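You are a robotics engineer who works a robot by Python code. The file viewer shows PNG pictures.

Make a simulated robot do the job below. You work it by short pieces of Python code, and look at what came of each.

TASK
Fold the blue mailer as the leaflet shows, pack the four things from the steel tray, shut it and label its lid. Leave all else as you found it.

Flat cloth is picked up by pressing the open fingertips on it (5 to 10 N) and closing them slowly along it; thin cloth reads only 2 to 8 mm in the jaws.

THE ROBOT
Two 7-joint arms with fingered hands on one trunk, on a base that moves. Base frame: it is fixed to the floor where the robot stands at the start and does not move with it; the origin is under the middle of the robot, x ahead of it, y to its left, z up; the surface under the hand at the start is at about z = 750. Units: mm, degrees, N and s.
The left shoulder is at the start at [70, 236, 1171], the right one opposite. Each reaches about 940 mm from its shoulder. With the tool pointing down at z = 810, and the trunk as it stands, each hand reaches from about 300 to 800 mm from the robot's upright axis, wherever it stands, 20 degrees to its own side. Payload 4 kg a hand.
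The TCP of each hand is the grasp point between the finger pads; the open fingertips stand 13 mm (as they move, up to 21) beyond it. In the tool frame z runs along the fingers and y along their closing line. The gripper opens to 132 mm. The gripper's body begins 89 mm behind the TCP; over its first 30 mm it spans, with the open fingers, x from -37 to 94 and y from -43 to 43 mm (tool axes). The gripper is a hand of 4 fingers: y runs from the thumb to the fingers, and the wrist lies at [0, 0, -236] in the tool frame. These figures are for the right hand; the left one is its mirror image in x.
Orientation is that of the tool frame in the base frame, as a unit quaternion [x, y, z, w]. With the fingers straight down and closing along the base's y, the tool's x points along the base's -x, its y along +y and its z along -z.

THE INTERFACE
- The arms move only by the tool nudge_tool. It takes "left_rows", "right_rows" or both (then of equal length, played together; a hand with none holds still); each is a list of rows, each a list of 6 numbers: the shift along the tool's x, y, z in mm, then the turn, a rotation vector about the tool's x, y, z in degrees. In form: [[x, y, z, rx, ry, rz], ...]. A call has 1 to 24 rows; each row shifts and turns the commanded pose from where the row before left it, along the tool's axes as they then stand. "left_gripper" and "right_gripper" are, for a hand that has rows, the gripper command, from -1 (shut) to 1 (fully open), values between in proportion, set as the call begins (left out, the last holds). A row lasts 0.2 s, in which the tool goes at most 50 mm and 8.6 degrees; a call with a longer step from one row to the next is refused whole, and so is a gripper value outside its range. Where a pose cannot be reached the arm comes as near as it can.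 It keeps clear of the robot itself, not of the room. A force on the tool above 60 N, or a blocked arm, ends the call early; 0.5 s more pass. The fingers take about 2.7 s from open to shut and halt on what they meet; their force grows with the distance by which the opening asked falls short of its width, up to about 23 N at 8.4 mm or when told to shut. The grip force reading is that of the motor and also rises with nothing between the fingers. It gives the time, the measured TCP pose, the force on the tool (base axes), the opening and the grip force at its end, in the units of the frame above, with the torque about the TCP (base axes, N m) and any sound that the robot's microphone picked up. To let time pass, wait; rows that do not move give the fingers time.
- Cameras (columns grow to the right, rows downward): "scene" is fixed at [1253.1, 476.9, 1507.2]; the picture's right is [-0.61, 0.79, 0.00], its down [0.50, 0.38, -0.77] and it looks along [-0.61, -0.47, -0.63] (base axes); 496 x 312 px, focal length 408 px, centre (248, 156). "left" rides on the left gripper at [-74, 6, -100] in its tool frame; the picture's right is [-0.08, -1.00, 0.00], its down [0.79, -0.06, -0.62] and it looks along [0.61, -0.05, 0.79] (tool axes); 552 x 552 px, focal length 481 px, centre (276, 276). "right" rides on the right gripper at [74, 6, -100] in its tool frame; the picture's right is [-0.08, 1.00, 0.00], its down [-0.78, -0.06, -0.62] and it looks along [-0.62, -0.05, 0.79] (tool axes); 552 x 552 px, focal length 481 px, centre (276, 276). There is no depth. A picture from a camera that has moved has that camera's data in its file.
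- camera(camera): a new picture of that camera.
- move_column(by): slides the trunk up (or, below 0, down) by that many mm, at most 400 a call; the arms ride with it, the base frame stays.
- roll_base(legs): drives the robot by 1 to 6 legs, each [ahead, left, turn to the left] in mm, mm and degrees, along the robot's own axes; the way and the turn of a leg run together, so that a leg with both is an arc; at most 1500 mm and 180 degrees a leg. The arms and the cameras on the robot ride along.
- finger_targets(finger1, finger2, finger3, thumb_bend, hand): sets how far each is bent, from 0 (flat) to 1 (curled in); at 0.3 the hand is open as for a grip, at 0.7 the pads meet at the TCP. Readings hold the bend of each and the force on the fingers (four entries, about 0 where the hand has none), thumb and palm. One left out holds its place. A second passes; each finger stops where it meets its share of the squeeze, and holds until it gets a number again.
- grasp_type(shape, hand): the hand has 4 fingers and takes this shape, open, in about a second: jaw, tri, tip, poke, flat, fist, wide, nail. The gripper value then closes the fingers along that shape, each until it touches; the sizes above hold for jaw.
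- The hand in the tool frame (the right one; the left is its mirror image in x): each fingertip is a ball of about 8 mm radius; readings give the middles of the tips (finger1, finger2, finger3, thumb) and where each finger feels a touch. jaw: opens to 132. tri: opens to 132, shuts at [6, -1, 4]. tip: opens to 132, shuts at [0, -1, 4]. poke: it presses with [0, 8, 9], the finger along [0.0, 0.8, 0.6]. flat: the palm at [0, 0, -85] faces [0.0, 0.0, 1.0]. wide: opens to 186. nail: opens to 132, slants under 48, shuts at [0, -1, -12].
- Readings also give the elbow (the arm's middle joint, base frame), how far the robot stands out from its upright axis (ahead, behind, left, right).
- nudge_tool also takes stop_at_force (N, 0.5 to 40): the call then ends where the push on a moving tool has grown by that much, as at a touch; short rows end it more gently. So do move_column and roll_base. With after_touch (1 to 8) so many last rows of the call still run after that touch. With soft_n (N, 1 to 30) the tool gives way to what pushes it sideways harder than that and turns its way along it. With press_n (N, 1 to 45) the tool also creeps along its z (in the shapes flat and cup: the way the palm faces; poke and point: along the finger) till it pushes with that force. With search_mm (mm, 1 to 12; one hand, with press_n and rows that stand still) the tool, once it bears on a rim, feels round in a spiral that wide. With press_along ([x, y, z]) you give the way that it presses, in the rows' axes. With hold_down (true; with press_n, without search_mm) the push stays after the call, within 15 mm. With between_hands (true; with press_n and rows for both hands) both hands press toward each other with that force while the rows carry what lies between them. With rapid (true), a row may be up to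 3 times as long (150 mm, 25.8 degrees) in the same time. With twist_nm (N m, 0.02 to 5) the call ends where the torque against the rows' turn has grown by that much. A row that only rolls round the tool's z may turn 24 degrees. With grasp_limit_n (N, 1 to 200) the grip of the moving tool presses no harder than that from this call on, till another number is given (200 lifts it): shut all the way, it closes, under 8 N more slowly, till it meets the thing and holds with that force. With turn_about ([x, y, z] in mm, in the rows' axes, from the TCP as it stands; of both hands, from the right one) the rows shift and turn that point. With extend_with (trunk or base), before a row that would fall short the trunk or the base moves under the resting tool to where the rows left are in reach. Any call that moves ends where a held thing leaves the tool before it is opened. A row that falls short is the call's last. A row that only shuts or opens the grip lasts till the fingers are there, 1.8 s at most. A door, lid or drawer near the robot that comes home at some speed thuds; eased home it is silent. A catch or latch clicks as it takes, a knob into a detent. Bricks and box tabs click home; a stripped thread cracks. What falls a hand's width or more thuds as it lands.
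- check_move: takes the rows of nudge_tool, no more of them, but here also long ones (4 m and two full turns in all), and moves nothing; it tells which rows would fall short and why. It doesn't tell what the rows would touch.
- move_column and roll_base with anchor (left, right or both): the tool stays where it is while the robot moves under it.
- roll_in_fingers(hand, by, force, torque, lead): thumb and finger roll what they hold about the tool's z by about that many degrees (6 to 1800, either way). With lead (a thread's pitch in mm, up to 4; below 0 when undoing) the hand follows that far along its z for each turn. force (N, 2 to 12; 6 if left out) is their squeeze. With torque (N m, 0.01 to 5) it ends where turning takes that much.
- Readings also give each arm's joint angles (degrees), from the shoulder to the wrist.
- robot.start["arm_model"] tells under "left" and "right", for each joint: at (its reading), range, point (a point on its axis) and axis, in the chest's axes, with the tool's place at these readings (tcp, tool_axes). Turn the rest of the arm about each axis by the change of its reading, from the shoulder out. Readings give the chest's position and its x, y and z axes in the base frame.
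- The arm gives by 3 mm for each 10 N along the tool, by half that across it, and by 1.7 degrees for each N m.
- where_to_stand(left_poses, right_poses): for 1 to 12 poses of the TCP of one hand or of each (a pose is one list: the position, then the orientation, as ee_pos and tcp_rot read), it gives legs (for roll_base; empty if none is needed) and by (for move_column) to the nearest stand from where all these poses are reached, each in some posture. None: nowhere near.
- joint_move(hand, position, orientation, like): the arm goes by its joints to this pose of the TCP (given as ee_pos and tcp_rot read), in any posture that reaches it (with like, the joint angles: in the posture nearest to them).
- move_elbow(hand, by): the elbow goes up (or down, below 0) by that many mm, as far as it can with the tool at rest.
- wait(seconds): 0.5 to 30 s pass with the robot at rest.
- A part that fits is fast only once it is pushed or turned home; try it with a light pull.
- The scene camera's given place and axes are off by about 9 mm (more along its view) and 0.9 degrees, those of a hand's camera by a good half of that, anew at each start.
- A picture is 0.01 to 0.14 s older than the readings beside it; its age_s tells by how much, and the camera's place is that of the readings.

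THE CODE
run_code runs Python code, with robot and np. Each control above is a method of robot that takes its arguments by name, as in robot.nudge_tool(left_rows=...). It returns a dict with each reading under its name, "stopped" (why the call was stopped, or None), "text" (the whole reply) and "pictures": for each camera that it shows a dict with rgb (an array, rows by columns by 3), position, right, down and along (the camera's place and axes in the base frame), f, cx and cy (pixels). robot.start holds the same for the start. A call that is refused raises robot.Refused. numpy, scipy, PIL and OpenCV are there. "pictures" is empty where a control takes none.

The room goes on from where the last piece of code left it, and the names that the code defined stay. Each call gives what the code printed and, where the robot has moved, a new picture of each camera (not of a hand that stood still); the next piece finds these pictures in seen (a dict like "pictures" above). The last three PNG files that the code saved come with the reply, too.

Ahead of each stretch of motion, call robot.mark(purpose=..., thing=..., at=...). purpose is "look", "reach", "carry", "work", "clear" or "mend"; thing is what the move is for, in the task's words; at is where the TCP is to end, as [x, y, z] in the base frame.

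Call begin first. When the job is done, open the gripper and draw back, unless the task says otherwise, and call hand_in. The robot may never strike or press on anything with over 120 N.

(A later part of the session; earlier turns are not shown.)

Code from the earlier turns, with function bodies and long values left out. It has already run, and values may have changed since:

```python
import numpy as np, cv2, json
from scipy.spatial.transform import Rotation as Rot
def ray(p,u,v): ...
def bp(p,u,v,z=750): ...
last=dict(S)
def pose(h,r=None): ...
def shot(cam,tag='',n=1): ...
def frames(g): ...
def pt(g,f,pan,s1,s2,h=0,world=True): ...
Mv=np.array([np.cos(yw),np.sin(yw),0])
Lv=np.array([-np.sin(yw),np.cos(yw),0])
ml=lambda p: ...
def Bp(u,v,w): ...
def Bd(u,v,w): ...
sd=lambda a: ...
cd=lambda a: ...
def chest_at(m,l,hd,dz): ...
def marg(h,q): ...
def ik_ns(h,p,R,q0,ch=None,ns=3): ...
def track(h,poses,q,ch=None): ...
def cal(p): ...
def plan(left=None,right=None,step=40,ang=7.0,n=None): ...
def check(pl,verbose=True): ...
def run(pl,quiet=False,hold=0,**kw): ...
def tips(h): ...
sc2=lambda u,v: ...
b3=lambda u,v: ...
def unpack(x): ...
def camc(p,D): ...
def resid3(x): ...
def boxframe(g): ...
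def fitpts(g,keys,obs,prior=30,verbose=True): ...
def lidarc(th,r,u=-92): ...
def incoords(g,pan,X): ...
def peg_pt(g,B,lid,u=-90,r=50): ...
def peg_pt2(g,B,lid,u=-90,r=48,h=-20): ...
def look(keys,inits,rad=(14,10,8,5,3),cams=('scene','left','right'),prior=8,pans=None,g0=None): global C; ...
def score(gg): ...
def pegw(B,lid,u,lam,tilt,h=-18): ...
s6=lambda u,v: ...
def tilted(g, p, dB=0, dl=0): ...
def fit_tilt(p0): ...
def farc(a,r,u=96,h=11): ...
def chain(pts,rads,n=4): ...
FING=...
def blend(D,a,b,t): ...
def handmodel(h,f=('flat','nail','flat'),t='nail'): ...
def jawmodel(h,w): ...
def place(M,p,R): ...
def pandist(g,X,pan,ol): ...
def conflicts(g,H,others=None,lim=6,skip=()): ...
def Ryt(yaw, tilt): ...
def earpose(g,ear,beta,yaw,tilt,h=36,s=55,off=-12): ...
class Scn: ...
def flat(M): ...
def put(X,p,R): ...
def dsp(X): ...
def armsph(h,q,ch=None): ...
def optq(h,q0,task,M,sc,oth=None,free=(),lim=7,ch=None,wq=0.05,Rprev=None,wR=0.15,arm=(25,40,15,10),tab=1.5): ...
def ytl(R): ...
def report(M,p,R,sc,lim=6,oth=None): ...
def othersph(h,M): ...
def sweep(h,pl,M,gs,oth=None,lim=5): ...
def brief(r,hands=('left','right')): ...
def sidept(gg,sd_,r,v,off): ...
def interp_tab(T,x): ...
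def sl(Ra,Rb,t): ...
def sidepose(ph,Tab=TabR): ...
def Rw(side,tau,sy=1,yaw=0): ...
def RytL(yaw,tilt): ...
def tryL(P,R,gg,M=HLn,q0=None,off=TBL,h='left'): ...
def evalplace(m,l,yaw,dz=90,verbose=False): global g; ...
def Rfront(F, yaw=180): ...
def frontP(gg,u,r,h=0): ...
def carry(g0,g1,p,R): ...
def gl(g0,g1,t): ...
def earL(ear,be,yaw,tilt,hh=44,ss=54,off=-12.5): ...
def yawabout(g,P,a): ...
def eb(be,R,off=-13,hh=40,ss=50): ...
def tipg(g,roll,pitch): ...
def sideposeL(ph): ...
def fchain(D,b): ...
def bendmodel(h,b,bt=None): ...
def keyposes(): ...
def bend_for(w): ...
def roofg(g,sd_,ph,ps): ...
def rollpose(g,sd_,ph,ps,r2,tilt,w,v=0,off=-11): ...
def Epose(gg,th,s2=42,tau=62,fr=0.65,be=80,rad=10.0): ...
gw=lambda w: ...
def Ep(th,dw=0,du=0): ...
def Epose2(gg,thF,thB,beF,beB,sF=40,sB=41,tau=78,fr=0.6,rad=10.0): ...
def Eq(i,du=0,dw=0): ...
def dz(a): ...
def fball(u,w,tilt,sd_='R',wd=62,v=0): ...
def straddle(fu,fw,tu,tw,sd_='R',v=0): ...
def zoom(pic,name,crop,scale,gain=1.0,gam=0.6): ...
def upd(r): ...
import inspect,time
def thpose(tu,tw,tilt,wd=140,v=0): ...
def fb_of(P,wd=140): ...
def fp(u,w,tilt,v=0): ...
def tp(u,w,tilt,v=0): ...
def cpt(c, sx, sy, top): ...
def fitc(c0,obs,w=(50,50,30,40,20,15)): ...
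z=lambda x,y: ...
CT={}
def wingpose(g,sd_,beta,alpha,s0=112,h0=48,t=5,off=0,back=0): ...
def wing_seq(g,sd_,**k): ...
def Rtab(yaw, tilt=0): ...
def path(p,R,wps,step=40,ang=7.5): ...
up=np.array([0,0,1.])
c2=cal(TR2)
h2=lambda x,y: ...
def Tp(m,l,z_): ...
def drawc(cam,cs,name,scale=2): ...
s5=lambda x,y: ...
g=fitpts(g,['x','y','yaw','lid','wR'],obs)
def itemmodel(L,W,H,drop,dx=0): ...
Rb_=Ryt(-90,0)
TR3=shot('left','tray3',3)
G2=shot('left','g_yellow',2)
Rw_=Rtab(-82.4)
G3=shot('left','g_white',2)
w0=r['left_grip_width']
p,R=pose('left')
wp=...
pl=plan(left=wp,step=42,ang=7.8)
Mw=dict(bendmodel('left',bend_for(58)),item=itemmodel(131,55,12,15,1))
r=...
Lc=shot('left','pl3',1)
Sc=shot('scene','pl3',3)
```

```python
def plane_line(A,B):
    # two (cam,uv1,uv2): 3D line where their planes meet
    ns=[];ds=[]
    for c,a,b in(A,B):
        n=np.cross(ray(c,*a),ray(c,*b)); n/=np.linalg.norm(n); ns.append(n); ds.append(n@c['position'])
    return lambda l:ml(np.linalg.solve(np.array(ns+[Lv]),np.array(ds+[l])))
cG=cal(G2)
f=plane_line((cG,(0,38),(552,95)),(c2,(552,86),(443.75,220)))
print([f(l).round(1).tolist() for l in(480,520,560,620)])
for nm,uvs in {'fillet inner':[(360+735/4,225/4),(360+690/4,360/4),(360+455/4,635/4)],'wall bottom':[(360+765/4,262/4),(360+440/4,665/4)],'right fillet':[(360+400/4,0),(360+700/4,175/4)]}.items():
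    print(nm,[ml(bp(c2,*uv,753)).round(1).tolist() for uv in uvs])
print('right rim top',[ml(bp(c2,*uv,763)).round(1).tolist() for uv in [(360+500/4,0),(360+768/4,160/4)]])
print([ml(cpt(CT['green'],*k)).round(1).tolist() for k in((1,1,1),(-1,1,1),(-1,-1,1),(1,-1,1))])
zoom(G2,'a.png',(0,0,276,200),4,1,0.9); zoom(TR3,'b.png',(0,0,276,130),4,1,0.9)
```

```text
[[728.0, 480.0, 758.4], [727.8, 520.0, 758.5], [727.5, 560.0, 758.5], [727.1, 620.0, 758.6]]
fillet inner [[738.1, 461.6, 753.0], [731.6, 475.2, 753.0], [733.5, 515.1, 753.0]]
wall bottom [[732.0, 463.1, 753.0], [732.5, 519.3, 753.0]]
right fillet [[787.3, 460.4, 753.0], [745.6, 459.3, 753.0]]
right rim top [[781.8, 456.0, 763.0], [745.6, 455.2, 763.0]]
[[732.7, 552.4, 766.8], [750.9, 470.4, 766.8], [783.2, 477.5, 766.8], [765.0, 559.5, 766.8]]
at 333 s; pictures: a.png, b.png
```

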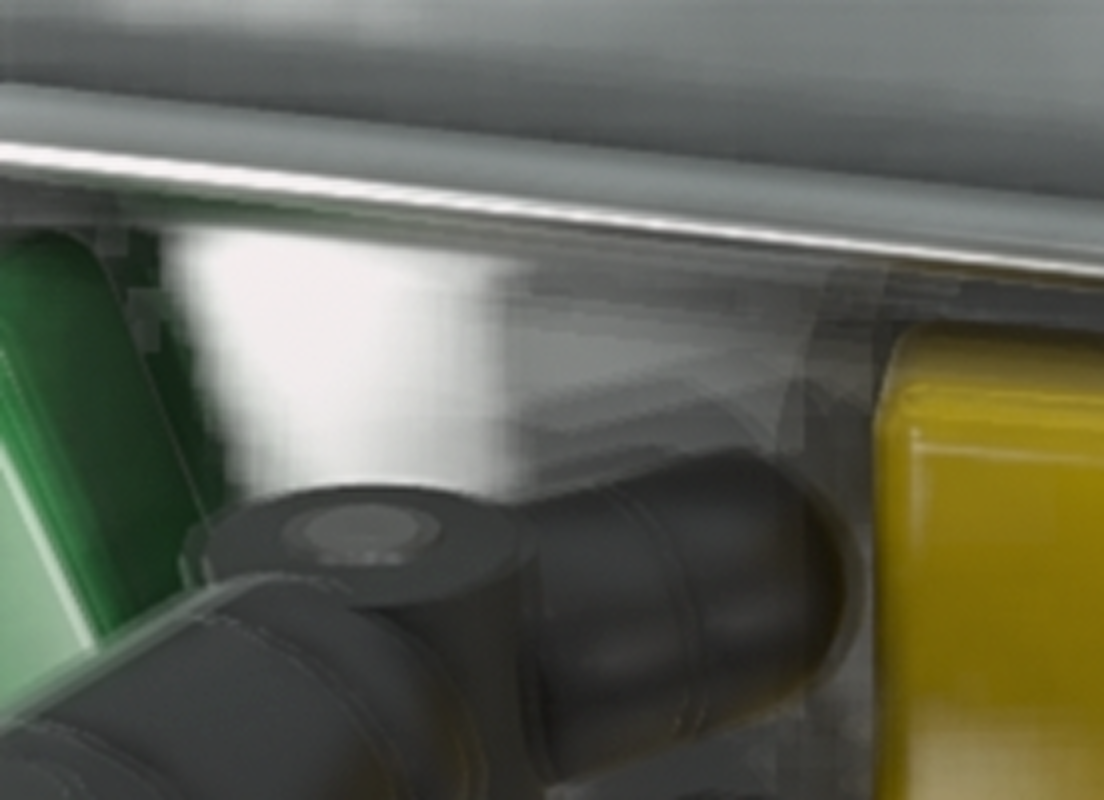

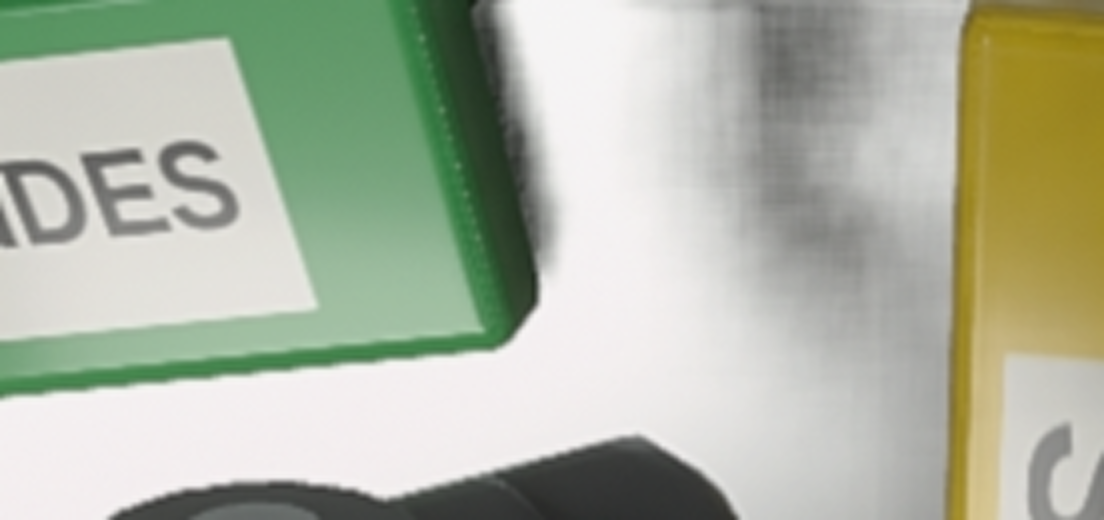

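```python
p,R=pose('left'); Rgn=Rtab(12.5)
cg=CT['green']; ag=Mv*cd(cg[2])+Lv*sd(cg[2]); Pgn=Tp(cg[0],cg[1],770)-ag*12+Rgn[:,1]*5.5
A=[(p,R),(p+up*0.5,R)]+path(p+up,R,[(p+up*14,R,9),(p+up*78,R,32),(Bp(-70,-8,115),R,35),(Bp(-200,-25,120),sl(R,Rgn,0.12)),(Pgn+up*85-Lv*25,Rgn),(Pgn+up*50,Rgn,24)],44,8.0)
pl={'left':A}; check(pl); sweep('left',pl,bendmodel('left',bend_for(63)),g,None,6)
robot.mark(purpose='clear',thing='white carton COOL PACK',at=(p+up*78).round().tolist())
r=run({'left':A[:6]},left_gripper=gw(63))
robot.mark(purpose='reach',thing='green carton 5 SLIDES',at=Pgn.round().tolist())
if not r['stopped']: r=run({'left':A[6:]},left_gripper=gw(46))
print([ml(t).round(1).tolist() for t in tips('left')])
TR5=shot('left','tray5',2); drawc(cal(TR5),[CT['green']],'a.png'); Sc=shot('scene','pl3c',3); zoom(Sc,'b.png',(90,90,230,230),7,1.2,0.7)
```

```text
n 24 | every row is in reach
   left err 0.0 q [  97.   90. -120.  100.  -67.   -4.  133.] clear wall/stand/disp/table [478. 119. 213.  68.]
   0 [-41.  -2.  16.] {'f1/base': 3, 'f2/base': 3, 'f3/base': 2, 'th/base': 2}
   1 [-41.  -2.  16.] {'f1/base': 3, 'f2/base': 3, 'f3/base': 3, 'th/base': 3}
t=335.5 stopped=None
 L B=[-56.1  -3.9 102.9] F=[0.7 1.2 0. ] w=62.5 ff=[0.1, 0.0, 0.1, 0.0, 0.0, 0.1] q=[92, 16, -109, 89, -72, 2, 81]
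  | left joints allow a turn about the tool's z of: [270.0, -90.0]
t=340.1 stopped=None
 L B=[-576.1  -98.8   68.7] F=[ 0.   0.4 -0.1] w=46.1 ff=[0.1, 0.0, 0.1, 0.0, 0.0, 0.0] q=[90, 90, -114, 100, -67, -4, 132]
  | left joints allow a turn about the tool's z of: [300.0, -40.0]
[[804.6, 490.0, 815.2], [798.8, 511.7, 815.6], [794.9, 535.1, 814.2], [737.7, 498.6, 817.1]]
at 340 s; pictures: scene, left, a.png, b.png
```

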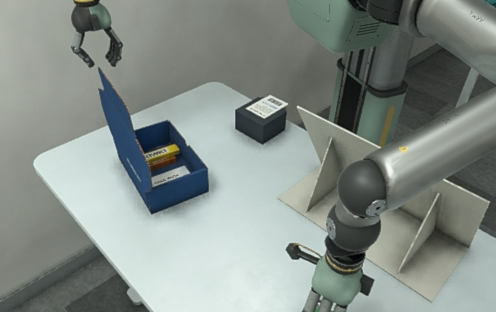

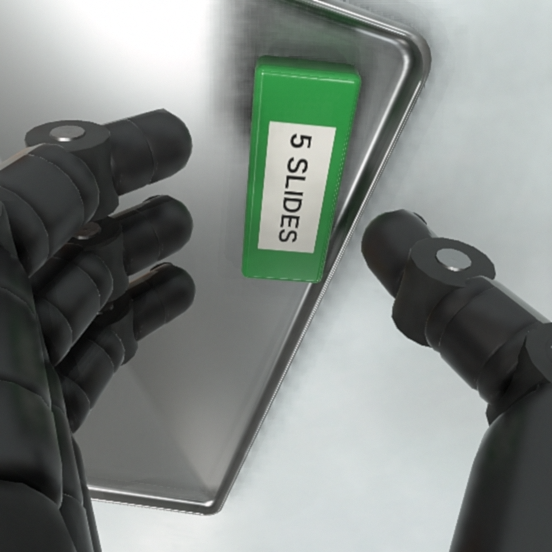

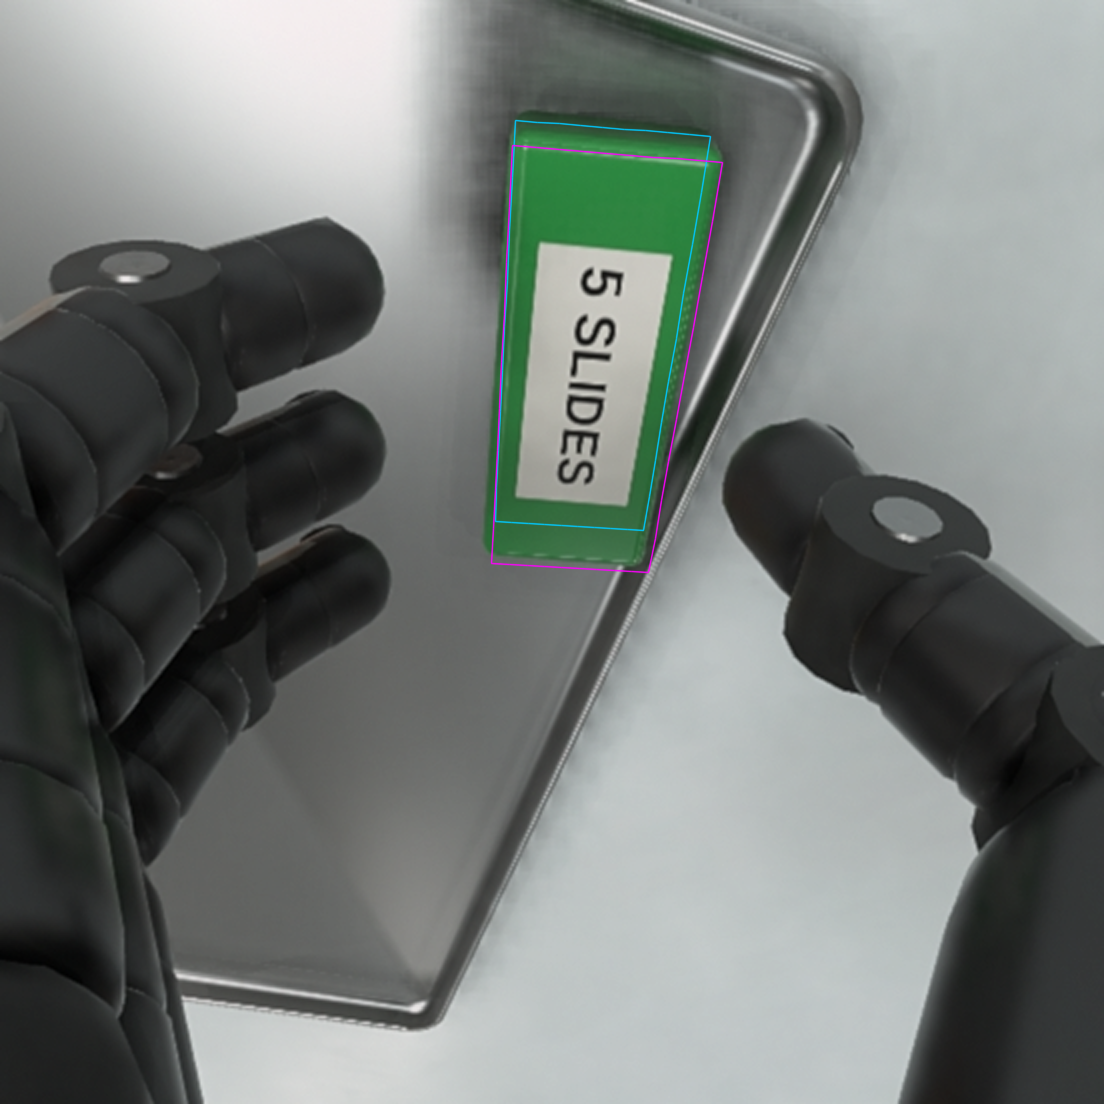

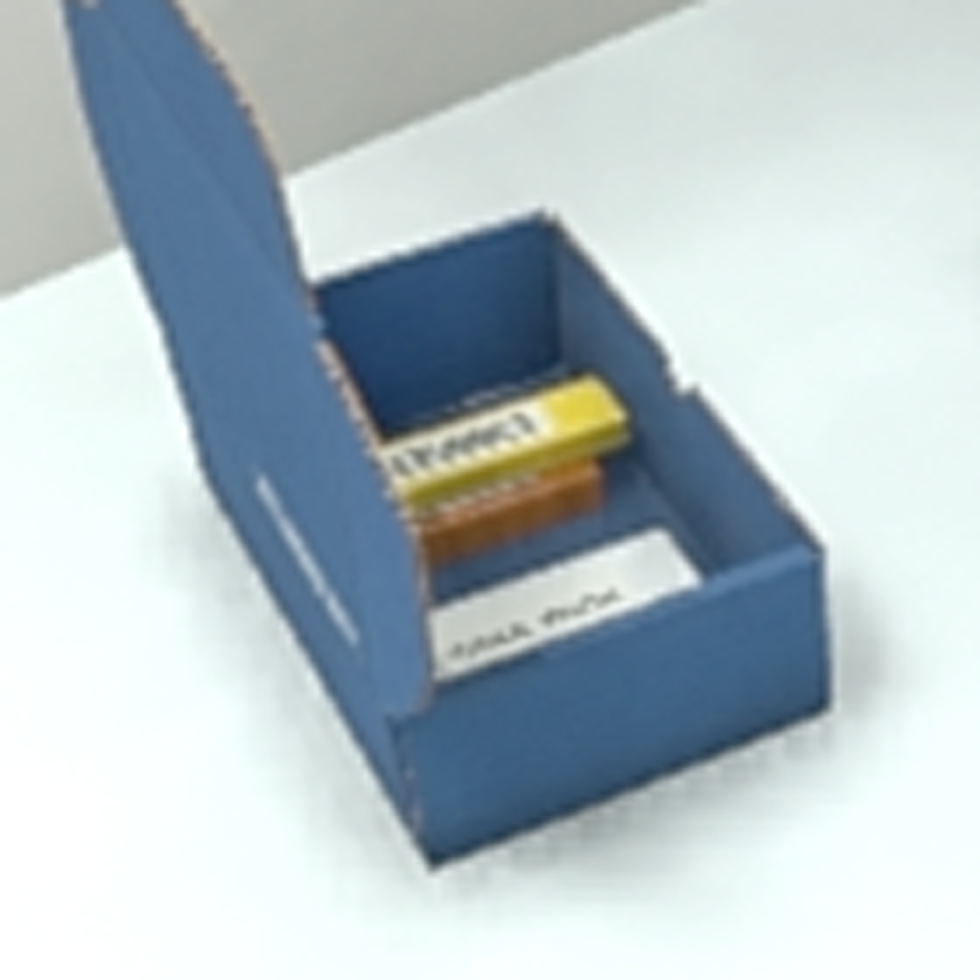

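```python
p,R=pose('left'); th=ml(tips('left')[3]); d=(735-th[0])*Mv+(497-th[1])*Lv
Pg=p+d; Pg[2]=777
r=run(plan(left=[(Pg+up*14,Rgn,16),(Pg,Rgn,8)]))
r=run(plan(left=[(Pg-up*14,Rgn)],step=2.2),stop_at_force=2); print([ml(t).round(1).tolist() for t in tips('left')])
G4=shot('left','g_green',2); drawc(cal(G4),[CT['green']],'a.png')
```

```text
t=341.3 stopped=None
 L B=[-571.8 -101.2   26.4] F=[-0.1 -0.7  0. ] w=46.1 ff=[0.0, 0.0, 0.1, 0.1, 0.0, 0.0] q=[85, 86, -117, 97, -58, -5, 133]
  | left joints allow a turn about the tool's z of: [300.0, -40.0]
t=342.3 stopped=stopped in row 3 (left hand): the force on the tool changed by as much as was asked; the commanded pose now lies on the row's line, as far along as the tool got
 L B=[-572.9 -102.2   24.1] F=[-0.4 -0.1  1.4] w=46.2 ff=[0.1, 0.1, 0.0, 0.1, 1.0, 0.0] q=[85, 86, -117, 97, -58, -5, 133]
  | left joints allow a turn about the tool's z of: [300.0, -40.0]
  | stopped in row 3 (left hand): the force on the tool changed by as much as was asked; the commanded pose now lies on the row's line, as far along as the tool got
[[800.5, 487.6, 770.6], [794.8, 509.3, 771.2], [790.9, 532.7, 770.0], [732.4, 495.9, 773.4]]
at 342 s; pictures: scene, left, a.png
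```

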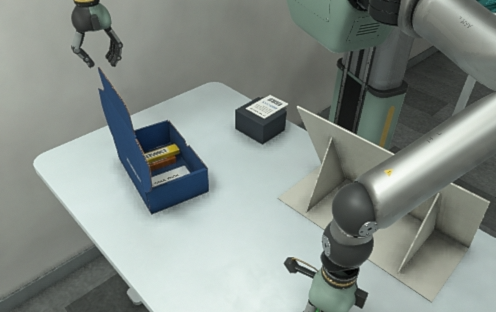

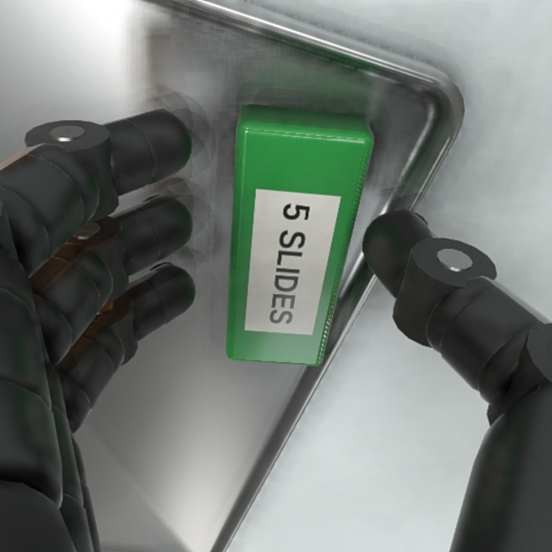

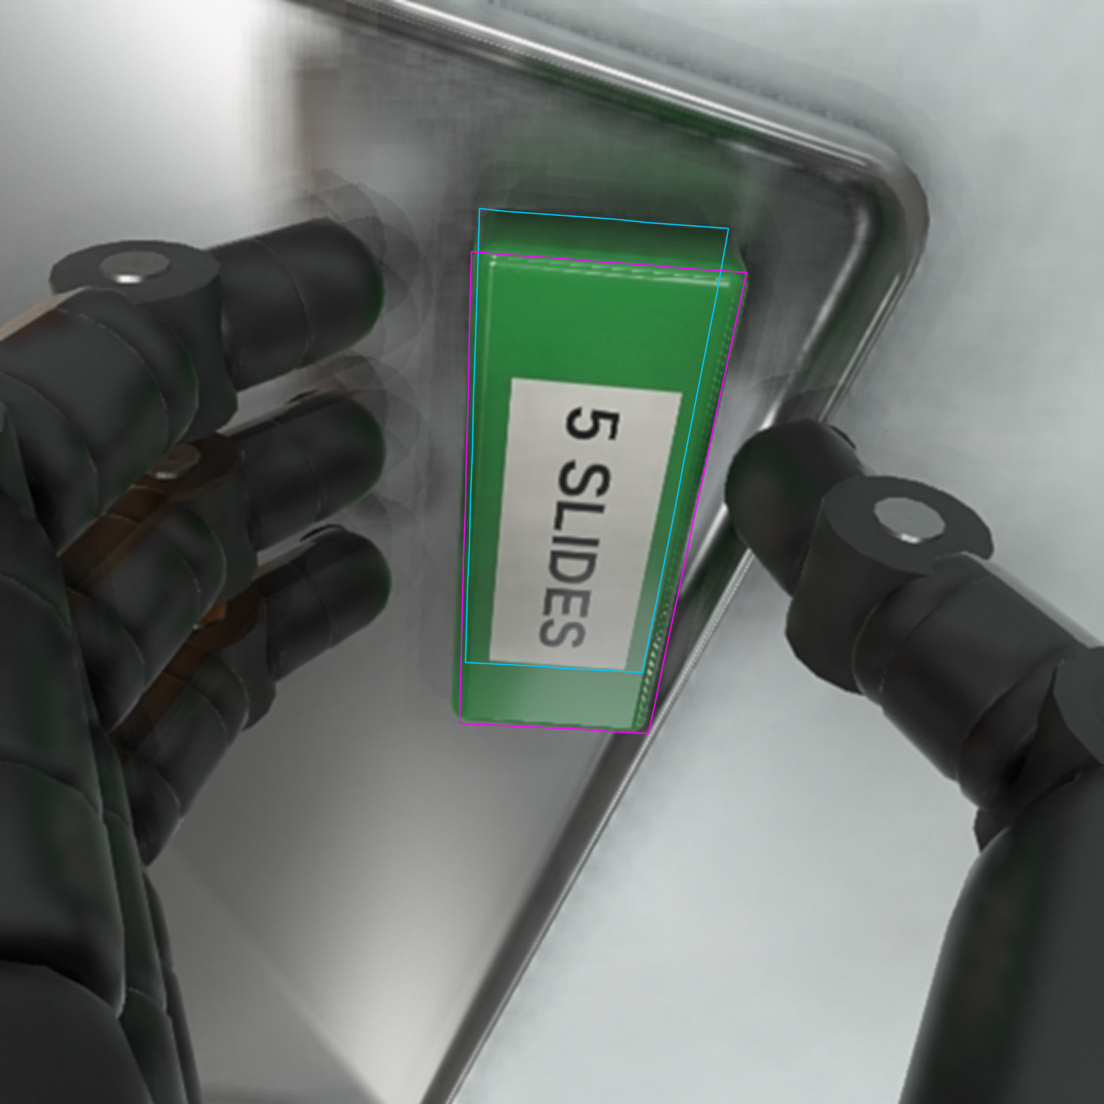

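```python
p,R=pose('left'); y=R[:,1]
pl={'left':[(p+y*a-up*b,R) for a,b in[(2,0.3),(4,1.8),(5.7,4),(7.2,6),(8.5,7.6)]]}
r=run(pl,stop_at_force=4); print([ml(t).round(1).tolist() for t in tips('left')])
G4=shot('left','g_green',2); drawc(cal(G4),[CT['green']],'a.png')
```

```text
t=343.5 stopped=stopped in row 3 (left hand): the force on the tool changed by as much as was asked; the commanded pose now lies on the row's line, as far along as the tool got
 L B=[-572.3  -99.1   25.4] F=[-0.2  1.   0.6] w=44.9 ff=[0.1, 0.0, 0.0, 0.0, 0.6, 0.0] q=[84, 86, -116, 97, -58, -4, 133]
  | left joints allow a turn about the tool's z of: [300.0, -40.0]
  | stopped in row 3 (left hand): the force on the tool changed by as much as was asked; the commanded pose now lies on the row's line, as far along as the tool got
[[803.4, 486.4, 771.9], [797.7, 508.1, 772.5], [793.8, 531.5, 771.3], [735.5, 495.4, 772.7]]
at 343 s; pictures: scene, a.png
```

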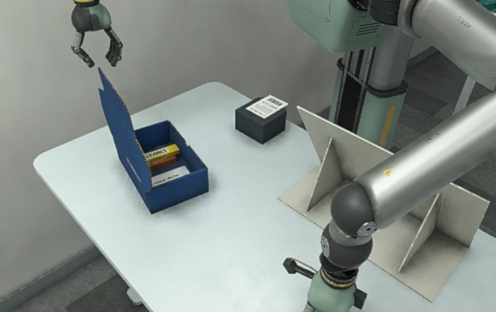

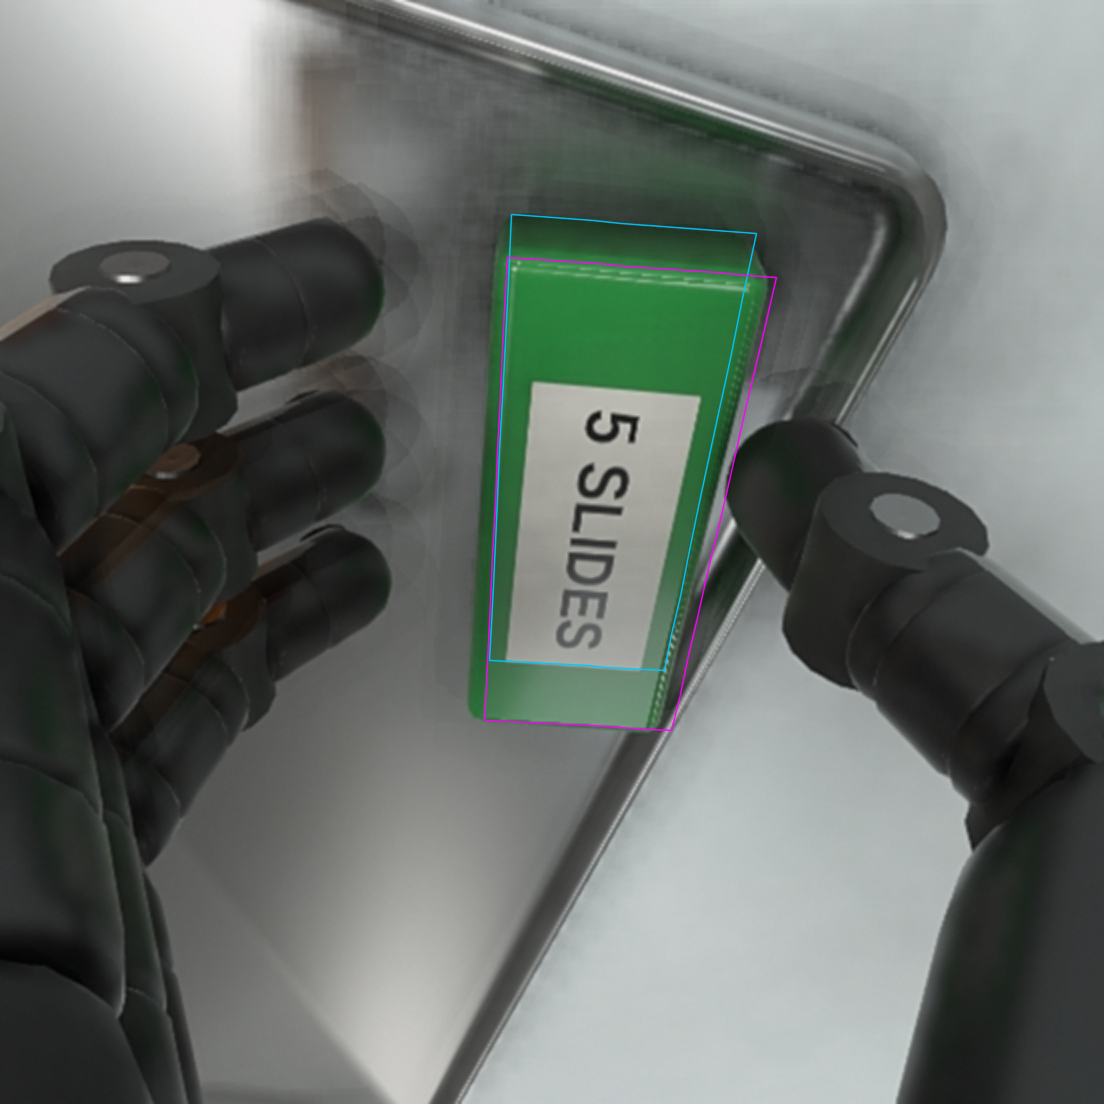

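```python
p,R=pose('left'); y=R[:,1]
pl={'left':[(p+y*a-up*b,R) for a,b in[(2.5,0),(5,0.6),(7.5,2),(9.5,4.5),(10.5,7),(11,9.5),(11,11.5)]]}
r=run(pl,stop_at_force=3); print([ml(t).round(1).tolist() for t in tips('left')])
G4=shot('left','g_green',2); drawc(cal(G4),[CT['green']],'a.png')
```

```text
t=345.6 stopped=stopped in row 7 (left hand): the force on the tool changed by as much as was asked; the commanded pose now lies on the row's line, as far along as the tool got
 L B=[-577.4  -89.2   16.6] F=[-0.6 -0.8  1.3] w=46.8 ff=[0.2, 0.5, 0.0, 0.1, 0.1, 0.0] q=[83, 84, -116, 94, -56, -3, 132]
  | left joints allow a turn about the tool's z of: [300.0, -40.0]
  | stopped in row 7 (left hand): the force on the tool changed by as much as was asked; the commanded pose now lies on the row's line, as far along as the tool got
[[814.2, 489.2, 763.2], [808.5, 510.9, 763.8], [804.6, 534.3, 762.6], [745.5, 498.0, 765.2]]
at 346 s; pictures: scene, left, a.png
```

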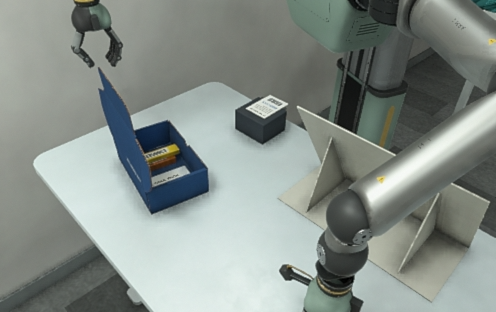

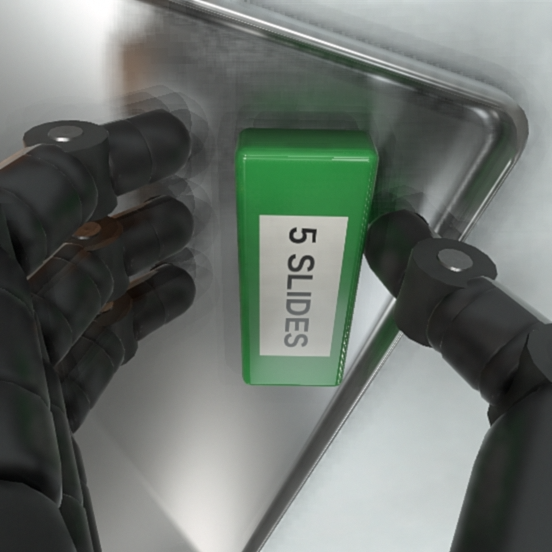

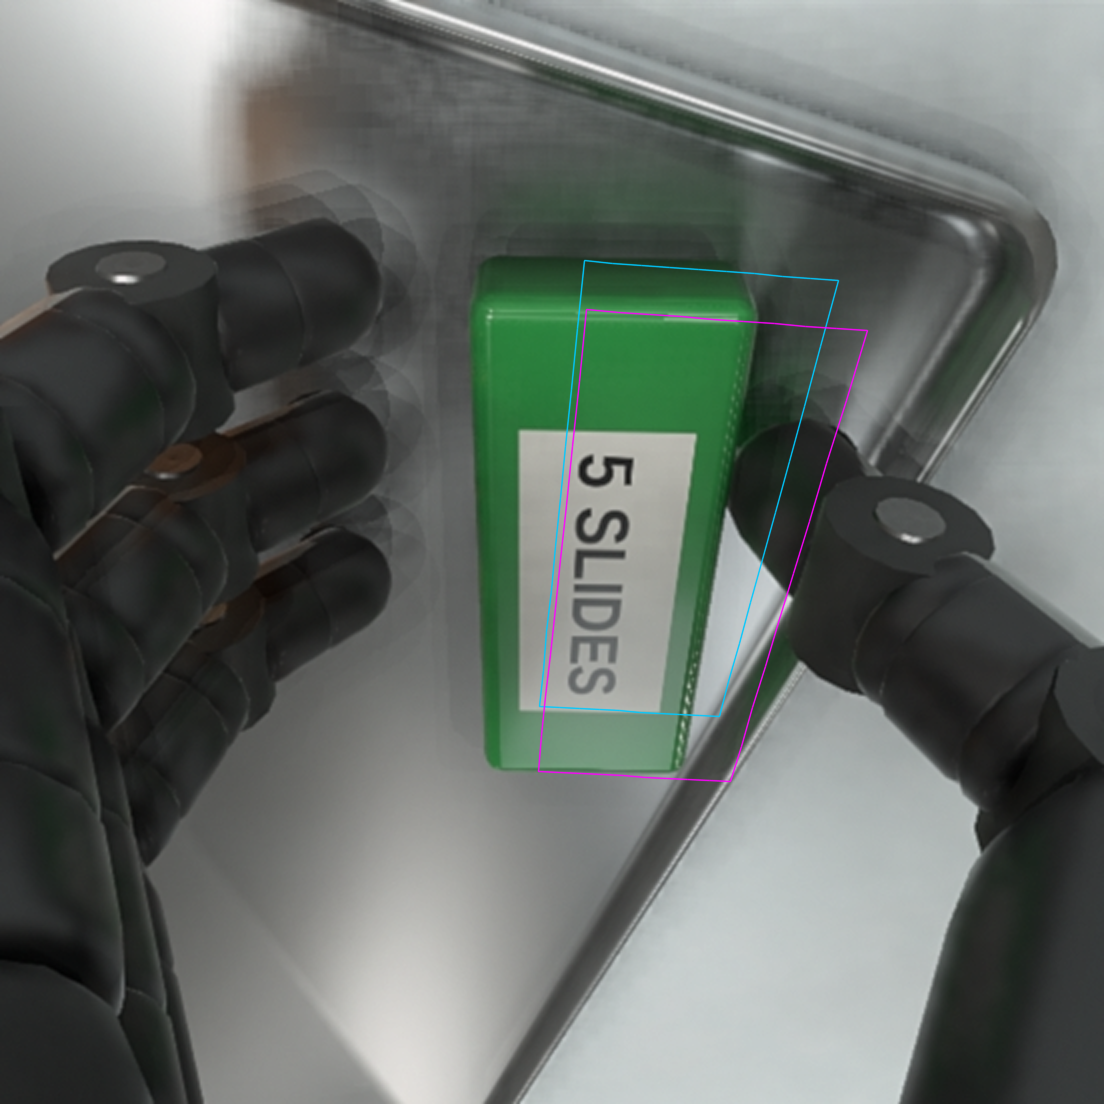

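```python
r=upd(robot.nudge_tool(left_rows=[[0,0,-0.7,0,0,0]]+[[0.]*6]*4,left_gripper=-1,grasp_limit_n=14)); brief(r,['left'])
G5=shot('left','g_green2',1); zoom(G5,'a.png',(0,0,552,552),2,1,0.9)
if 27<r['left_grip_width']<36 and r['left_finger forces'][4]>8:
    p,R=pose('left')
    wp=[(p+up*16,R,8),(p+up*60+Bd(20,5,0),R,24),(Bp(-400,-60,118),sl(R,Rb_,0.45),38),(Bp(-190,-28,122),sl(R,Rb_,0.88)),(Bp(-80,-16,118),Rb_,34),(Bp(-48,-13,106),Rb_,24),(Bp(-41,-13,85),Rb_,20),(Bp(-41,-13,35),Rb_,20)]
    pl=plan(left=wp,step=42,ang=8); ok=check(pl)
    sweep('left',pl,dict(bendmodel('left',bend_for(33)),item=itemmodel(84,33,15,15,12)),g,None,8)
    robot.mark(purpose='carry',thing='green carton 5 SLIDES',at=Bp(-41,-13,28).round().tolist())
    if ok:
        r=run(pl)
        if not r['stopped']: r=run(plan(left=[(Bp(-41,-13,22),Rb_)],step=2.5),stop_at_force=2)
    Sc=shot('scene','pl4',3); zoom(Sc,'b.png',(90,90,230,230),7,1.2,0.7)
```

```text
t=347.3 stopped=None
 L B=[-577.5  -89.4   16.5] F=[-0.5  0.4  1.1] w=31.1 ff=[4.0, 4.9, 3.9, 0.1, 12.0, 0.1] q=[83, 84, -116, 94, -57, -3, 132]
  | left_mean force: [-0.08, 0.06, 1.37]
  | right_mean force: [-0.19, -0.21, 0.05]
  | left joints allow a turn about the tool's z of: [300.0, -40.0]
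n 25 | every row is in reach
   left err 0.0 q [  91.    8. -123.   83.  -58.    4.   84.] clear wall/stand/disp/table [480. 114. 206.  76.]
t=353.8 stopped=None
 L B=[-39.9 -10.5  36.3] F=[ 0.9 -0.1 -0.1] w=31.0 ff=[3.6, 4.3, 4.1, 0.0, 11.9, 0.0] q=[85, 12, -113, 82, -66, -2, 80]
  | left joints allow a turn about the tool's z of: [270.0, -100.0]
t=355.3 stopped=stopped in row 5 (left hand): the force on the tool changed by as much as was asked; the commanded pose now lies on the row's line, as far along as the tool got
 L B=[-40.9 -11.1  29.2] F=[-0.1 -0.5  0.6] w=31.0 ff=[3.4, 4.3, 4.4, 0.1, 12.2, 0.1] q=[85, 11, -113, 82, -65, -2, 79]
  | left joints allow a turn about the tool's z of: [270.0, -100.0]
  | stopped in row 5 (left hand): the force on the tool changed by as much as was asked; the commanded pose now lies on the row's line, as far along as the tool got
at 355 s; pictures: scene, left, a.png, b.png
```

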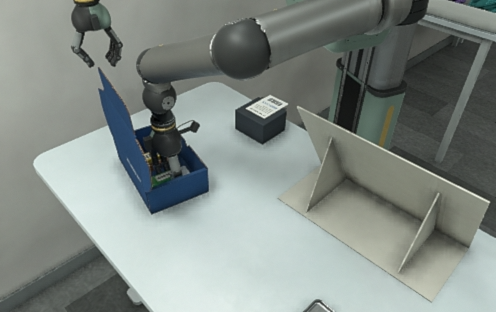

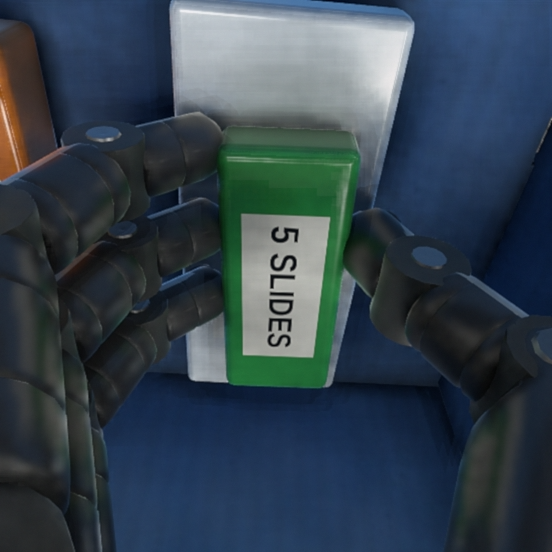

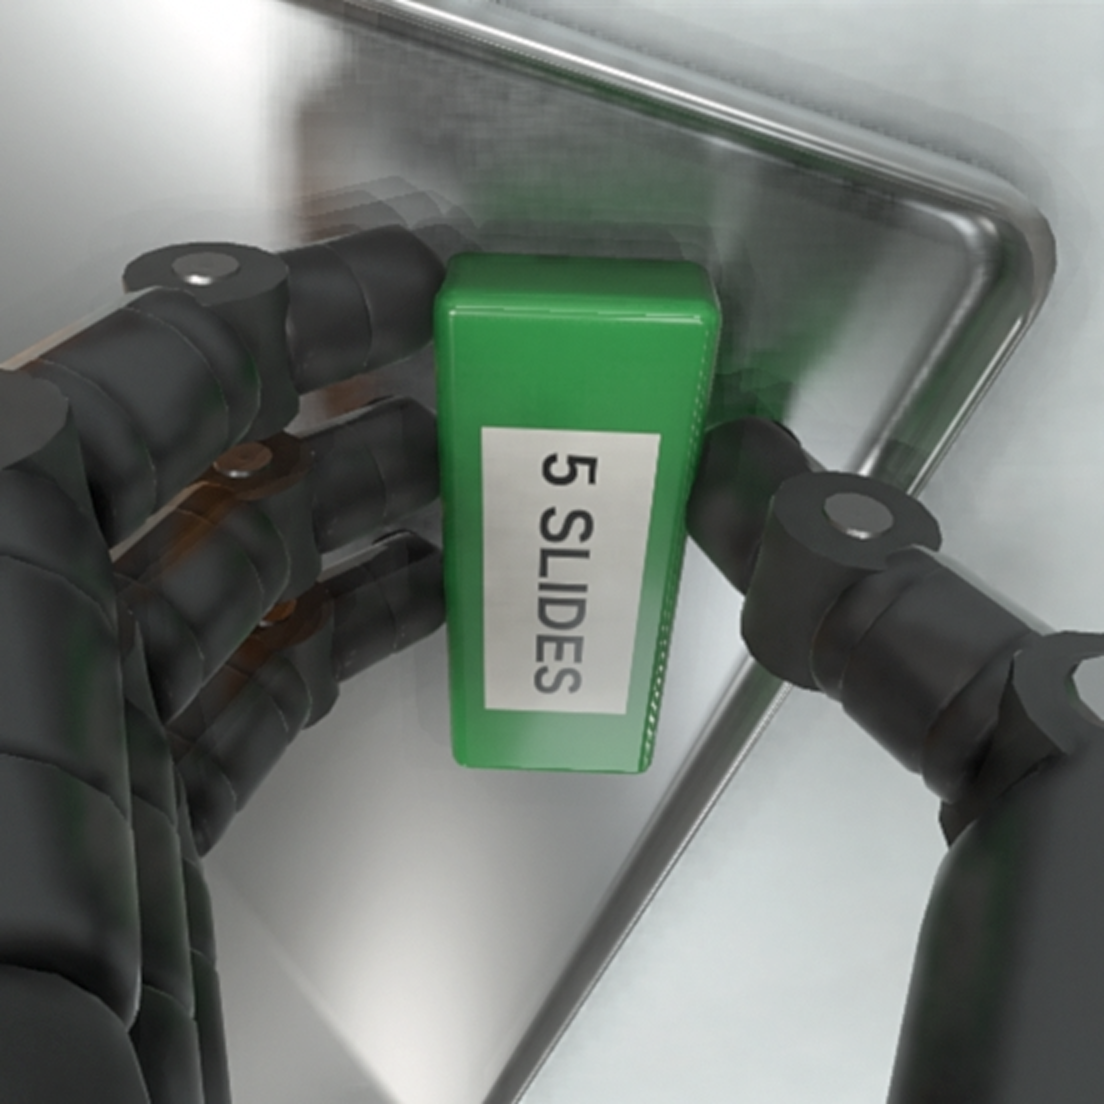

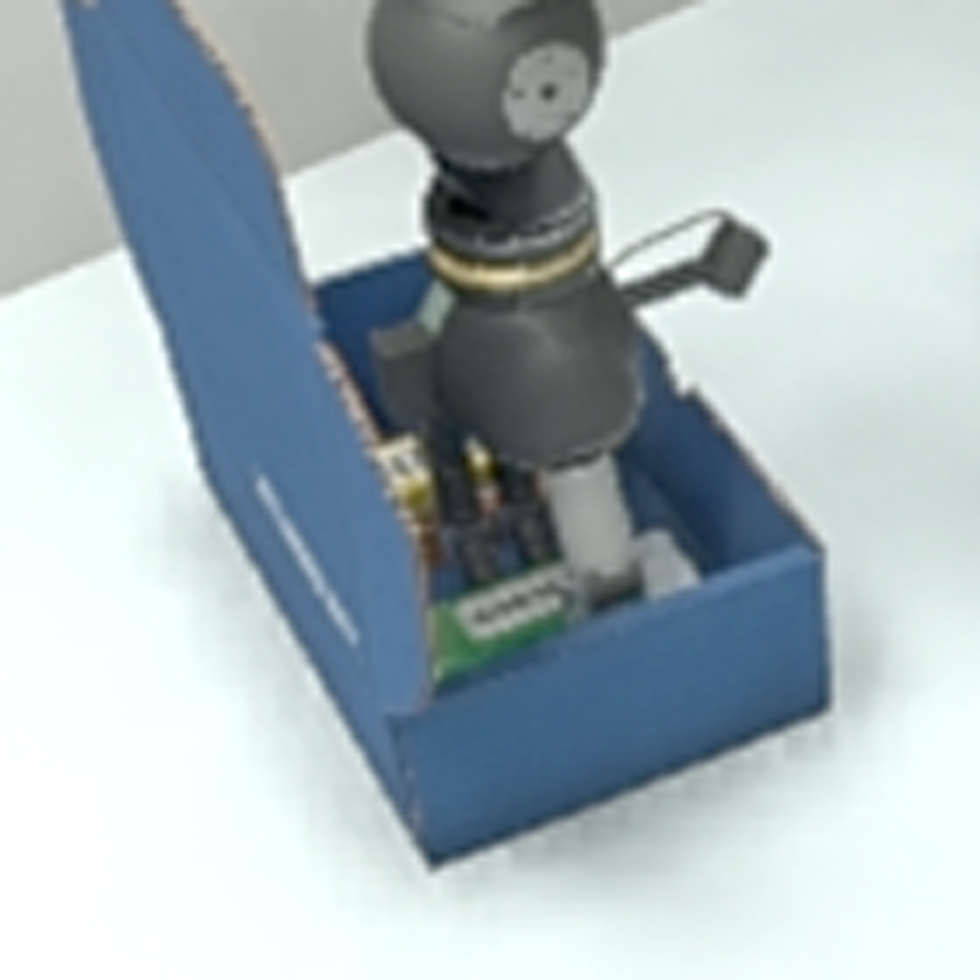

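```python
g['wR']=0; g['wL']=0
def lidpt(g,alpha,s_,off=-10,u=0):
    gg=dict(g,lid=alpha+90-g['B']); return pt(gg,frames(gg),'lid',u,s_,off)
FB0=np.r_[0,fchain(FING,bend_for(0))[0]]; print(np.round(fchain(FING,bend_for(0))),np.round(fchain(FING,bend_for(30))),np.round(fchain(FING,bend_for(62))))
def Rside(yaw,tilt,lean):  # lean: fingers point toward +u by that much
    return Rot.from_rotvec(-Bd(0,1,0)*np.radians(lean)).as_matrix()@Ryt(yaw,tilt)
print((boxframe(g)[1].T@Rside(0,0,20)[:,2]).round(2))
def seqs(aend=40,t=0,h0=50):
    k=dict(t=t,h0=h0,s0=112); out={}
    for h,s_ in(('left','L'),('right','R')):
        out[h]=[wingpose(g,s_,0,2,back=60,**k)]+[wingpose(g,s_,b,2,**k) for b in (0,45,93)]+[wingpose(g,s_,92,aend,**k),wingpose(g,s_,92,aend,back=50,**k)]
    return out
def evalst(stc,W,q0):
    ch=chest_at(*stc); res=[]
    for h in('left','right'):
        q,e=ik_ns(h,*W[h][0],q0[h],ch,ns=15); Qs,E,C=track(h,path(*W[h][0],W[h][1:],60,12),q,ch)
        res.append((max(e,E.max()),min(marg(h,q) for q in Qs),C.min(0),Qs[-1]))
    return res
W=seqs(); q0={'left':np.array([119,27,-127,90,-61,26,-20.]),'right':np.array(last['right_joint angles'])}
t0=time.time(); R_=[]
for m_ in(234,190,150):
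  for l_,hd in((110,-29.8),(60,-22),(30,-22),(70,-30)):
    for dz in(40,90,140):
        a,b=evalst((m_,l_,hd,dz),W,q0); R_.append(((m_,l_,hd,dz),a,b))
        print((m_,l_,hd,dz),'L',round(a[0]),round(a[1]),a[2].round()[1:3],a[3].round(),'R',round(b[0]),round(b[1]),b[2].round()[[0,2]],b[3].round())
print(time.time()-t0)
```

```text
[[  8.   5.]
 [ 20. -15.]
 [ 35. -44.]
 [ 30. -89.]] [[ 23.   5.]
 [ 32. -16.]
 [ 41. -45.]
 [ 30. -89.]] [[ 39.   5.]
 [ 44. -16.]
 [ 47. -45.]
 [ 30. -89.]]
[ 0.3  0.  -0.9]
(234, 110, -29.8, 40) L 0 8 [ 96. 167.] [ 120.    4. -128.  136.  -74.  -30.  140.] R 0 8 [113. 125.] [ 111.   31. -122.  136.  -64.  -42.   94.]
(234, 110, -29.8, 90) L 0 6 [ 96. 167.] [ 109.    3. -129.  132.  -78.  -38.  141.] R 0 12 [105. 125.] [ 100.   32. -122.  132.  -61.  -50.   87.]
(234, 110, -29.8, 140) L 0 4 [ 96. 167.] [  99.    4. -131.  126.  -80.  -46.  139.] R 0 16 [ 93. 125.] [  89.   35. -120.  127.  -53.  -57.   74.]
(234, 60, -22, 40) L 0 7 [ 96. 167.] [ 118.    7. -126.  137.  -72.  -35.  130.] R 0 3 [104. 125.] [ 116.   20. -128.  141.  -71.  -41.  120.]
(234, 60, -22, 90) L 0 9 [ 96. 167.] [ 107.    7. -128.  133.  -75.  -43.  130.] R 0 7 [100. 125.] [ 105.   21. -128.  137.  -73.  -50.  118.]
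(234, 60, -22, 140) L 0 5 [ 96. 167.] [  95.   10. -127.  127.  -79.  -52.  125.] R 0 10 [ 96. 125.] [  92.   26. -124.  131.  -74.  -58.  109.]
(234, 30, -22, 40) L 0 3 [ 96. 167.] [ 118.   12. -128.  141.  -72.  -38.  129.] R 0 4 [102. 125.] [ 118.   11. -127.  140.  -72.  -38.  128.]
(234, 30, -22, 90) L 0 8 [ 96. 167.] [ 107.   12. -129.  136.  -76.  -47.  128.] R 0 9 [ 99. 125.] [ 107.   11. -128.  135.  -75.  -46.  128.]
(234, 30, -22, 140) L 0 5 [ 96. 167.] [  94.   16. -127.  130.  -79.  -56.  122.] R 0 6 [ 95. 125.] [  94.   15. -126.  129.  -78.  -55.  122.]
(234, 70, -30, 40) L 0 2 [ 96. 167.] [ 120.    9. -130.  142.  -75.  -35.  142.] R 0 9 [115. 125.] [ 113.   19. -123.  135.  -67.  -40.  107.]
(234, 70, -30, 90) L 0 4 [ 96. 167.] [ 109.    8. -132.  137.  -80.  -43.  143.] R 0 13 [109. 125.] [ 103.   20. -123.  131.  -67.  -48.  102.]
(234, 70, -30, 140) L 0 4 [ 96. 167.] [ 100.    8. -135.  131.  -80.  -50.  141.] R 0 16 [ 99. 125.] [  91.   24. -120.  126.  -64.  -56.   91.]
(190, 110, -29.8, 40) L 0 12 [ 96. 167.] [ 117.   13. -127.  131.  -72.  -33.  126.] R 0 14 [119. 125.] [ 109.   30. -120.  128.  -60.  -38.   86.]
(190, 110, -29.8, 90) L 0 10 [ 96. 167.] [ 107.   14. -127.  127.  -74.  -41.  124.] R 0 14 [110. 125.] [  99.   31. -119.  124.  -57.  -46.   79.]
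(190, 110, -29.8, 140) L 0 9 [ 96. 167.] [  96.   16. -125.  121.  -75.  -49.  120.] R 0 14 [102. 125.] [  89.   33. -117.  120.  -50.  -52.   68.]
(190, 60, -22, 40) L 0 13 [ 95. 167.] [ 114.   17. -124.  131.  -69.  -36.  115.] R 0 11 [113. 125.] [ 113.   25. -124.  133.  -68.  -39.  107.]
(190, 60, -22, 90) L 0 14 [ 95. 167.] [ 104.   17. -124.  127.  -70.  -44.  112.] R 0 15 [109. 125.] [ 103.   26. -123.  129.  -68.  -47.  103.]
(190, 60, -22, 140) L 0 14 [ 94. 167.] [  93.   20. -122.  122.  -70.  -52.  104.] R 0 16 [101. 125.] [  91.   29. -120.  124.  -65.  -55.   93.]
(190, 30, -22, 40) L 0 9 [ 94. 167.] [ 114.   23. -125.  135.  -69.  -39.  111.] R 0 12 [109. 125.] [ 114.   17. -124.  132.  -69.  -37.  115.]
(190, 30, -22, 90) L 0 14 [ 94. 167.] [ 104.   24. -125.  130.  -70.  -47.  108.] R 0 13 [106. 125.] [ 104.   17. -124.  128.  -71.  -45.  112.]
(190, 30, -22, 140) L 0 16 [ 92. 167.] [  92.   27. -121.  125.  -68.  -55.   99.] R 0 14 [102. 125.] [  92.   21. -122.  122.  -70.  -53.  104.]
(190, 70, -30, 40) L 0 8 [ 96. 167.] [ 117.   20. -129.  136.  -73.  -37.  124.] R 0 14 [120. 125.] [ 111.   20. -120.  127.  -64.  -37.   97.]
(190, 70, -30, 90) L 0 9 [ 96. 167.] [ 106.   21. -129.  132.  -75.  -45.  123.] R 0 14 [113. 125.] [ 101.   22. -120.  123.  -63.  -45.   91.]
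(190, 70, -30, 140) L 0 8 [ 96. 167.] [  95.   24. -126.  126.  -76.  -53.  117.] R 0 14 [101. 125.] [  90.   24. -118.  119.  -58.  -52.   81.]
(150, 110, -29.8, 40) L 0 14 [ 93. 167.] [ 113.   21. -125.  125.  -70.  -34.  113.] R 1 4 [124. 125.] [ 107.   29. -118.  120.  -58.  -36.   80.]
(150, 110, -29.8, 90) L 0 14 [ 93. 167.] [ 104.   22. -124.  121.  -70.  -42.  110.] R 0 5 [116. 125.] [  97.   30. -116.  116.  -55.  -42.   73.]
(150, 110, -29.8, 140) L 0 15 [ 93. 167.] [  93.   24. -121.  116.  -69.  -50.  103.] R 0 2 [110. 125.] [  88.   31. -114.  112.  -49.  -48.   64.]
(150, 60, -22, 40) L 0 14 [ 88. 167.] [ 111.   23. -122.  125.  -66.  -36.  102.] R 0 13 [118. 125.] [ 111.   26. -122.  126.  -65.  -37.   98.]
(150, 60, -22, 90) L 0 14 [ 88. 167.] [ 101.   24. -121.  121.  -66.  -44.   97.] R 0 14 [113. 125.] [ 101.   27. -120.  122.  -64.  -45.   93.]
(150, 60, -22, 140) L 0 14 [ 87. 167.] [  91.   26. -118.  116.  -62.  -51.   89.] R 0 14 [102. 125.] [  90.   30. -118.  117.  -59.  -52.   83.]
(150, 30, -22, 40) L 0 14 [ 86. 167.] [ 111.   29. -123.  128.  -66.  -38.   98.] R 0 14 [117. 125.] [ 112.   19. -122.  124.  -67.  -35.  104.]
(150, 30, -22, 90) L 0 14 [ 87. 167.] [ 101.   30. -121.  124.  -64.  -46.   93.] R 0 14 [114. 125.] [ 102.   20. -121.  121.  -67.  -43.  100.]
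(150, 30, -22, 140) L 0 15 [ 86. 167.] [  90.   32. -118.  120.  -59.  -53.   83.] R 0 14 [107. 125.] [  91.   23. -118.  116.  -64.  -51.   92.]
(150, 70, -30, 40) L 0 14 [ 92. 167.] [ 114.   28. -126.  130.  -70.  -37.  110.] R 0 7 [122. 125.] [ 108.   20. -118.  119.  -61.  -35.   89.]
(150, 70, -30, 90) L 0 14 [ 92. 167.] [ 103.   30. -124.  126.  -70.  -45.  106.] R 0 9 [113. 125.] [  98.   22. -117.  116.  -60.  -42.   83.]
(150, 70, -30, 140) L 0 15 [ 92. 167.] [  92.   32. -120.  121.  -68.  -53.   98.] R 0 7 [104. 125.] [  88.   23. -115.  111.  -55.  -49.   74.]
6.938461065292358
at 355 s; pictures: none, as the robot has not moved
```

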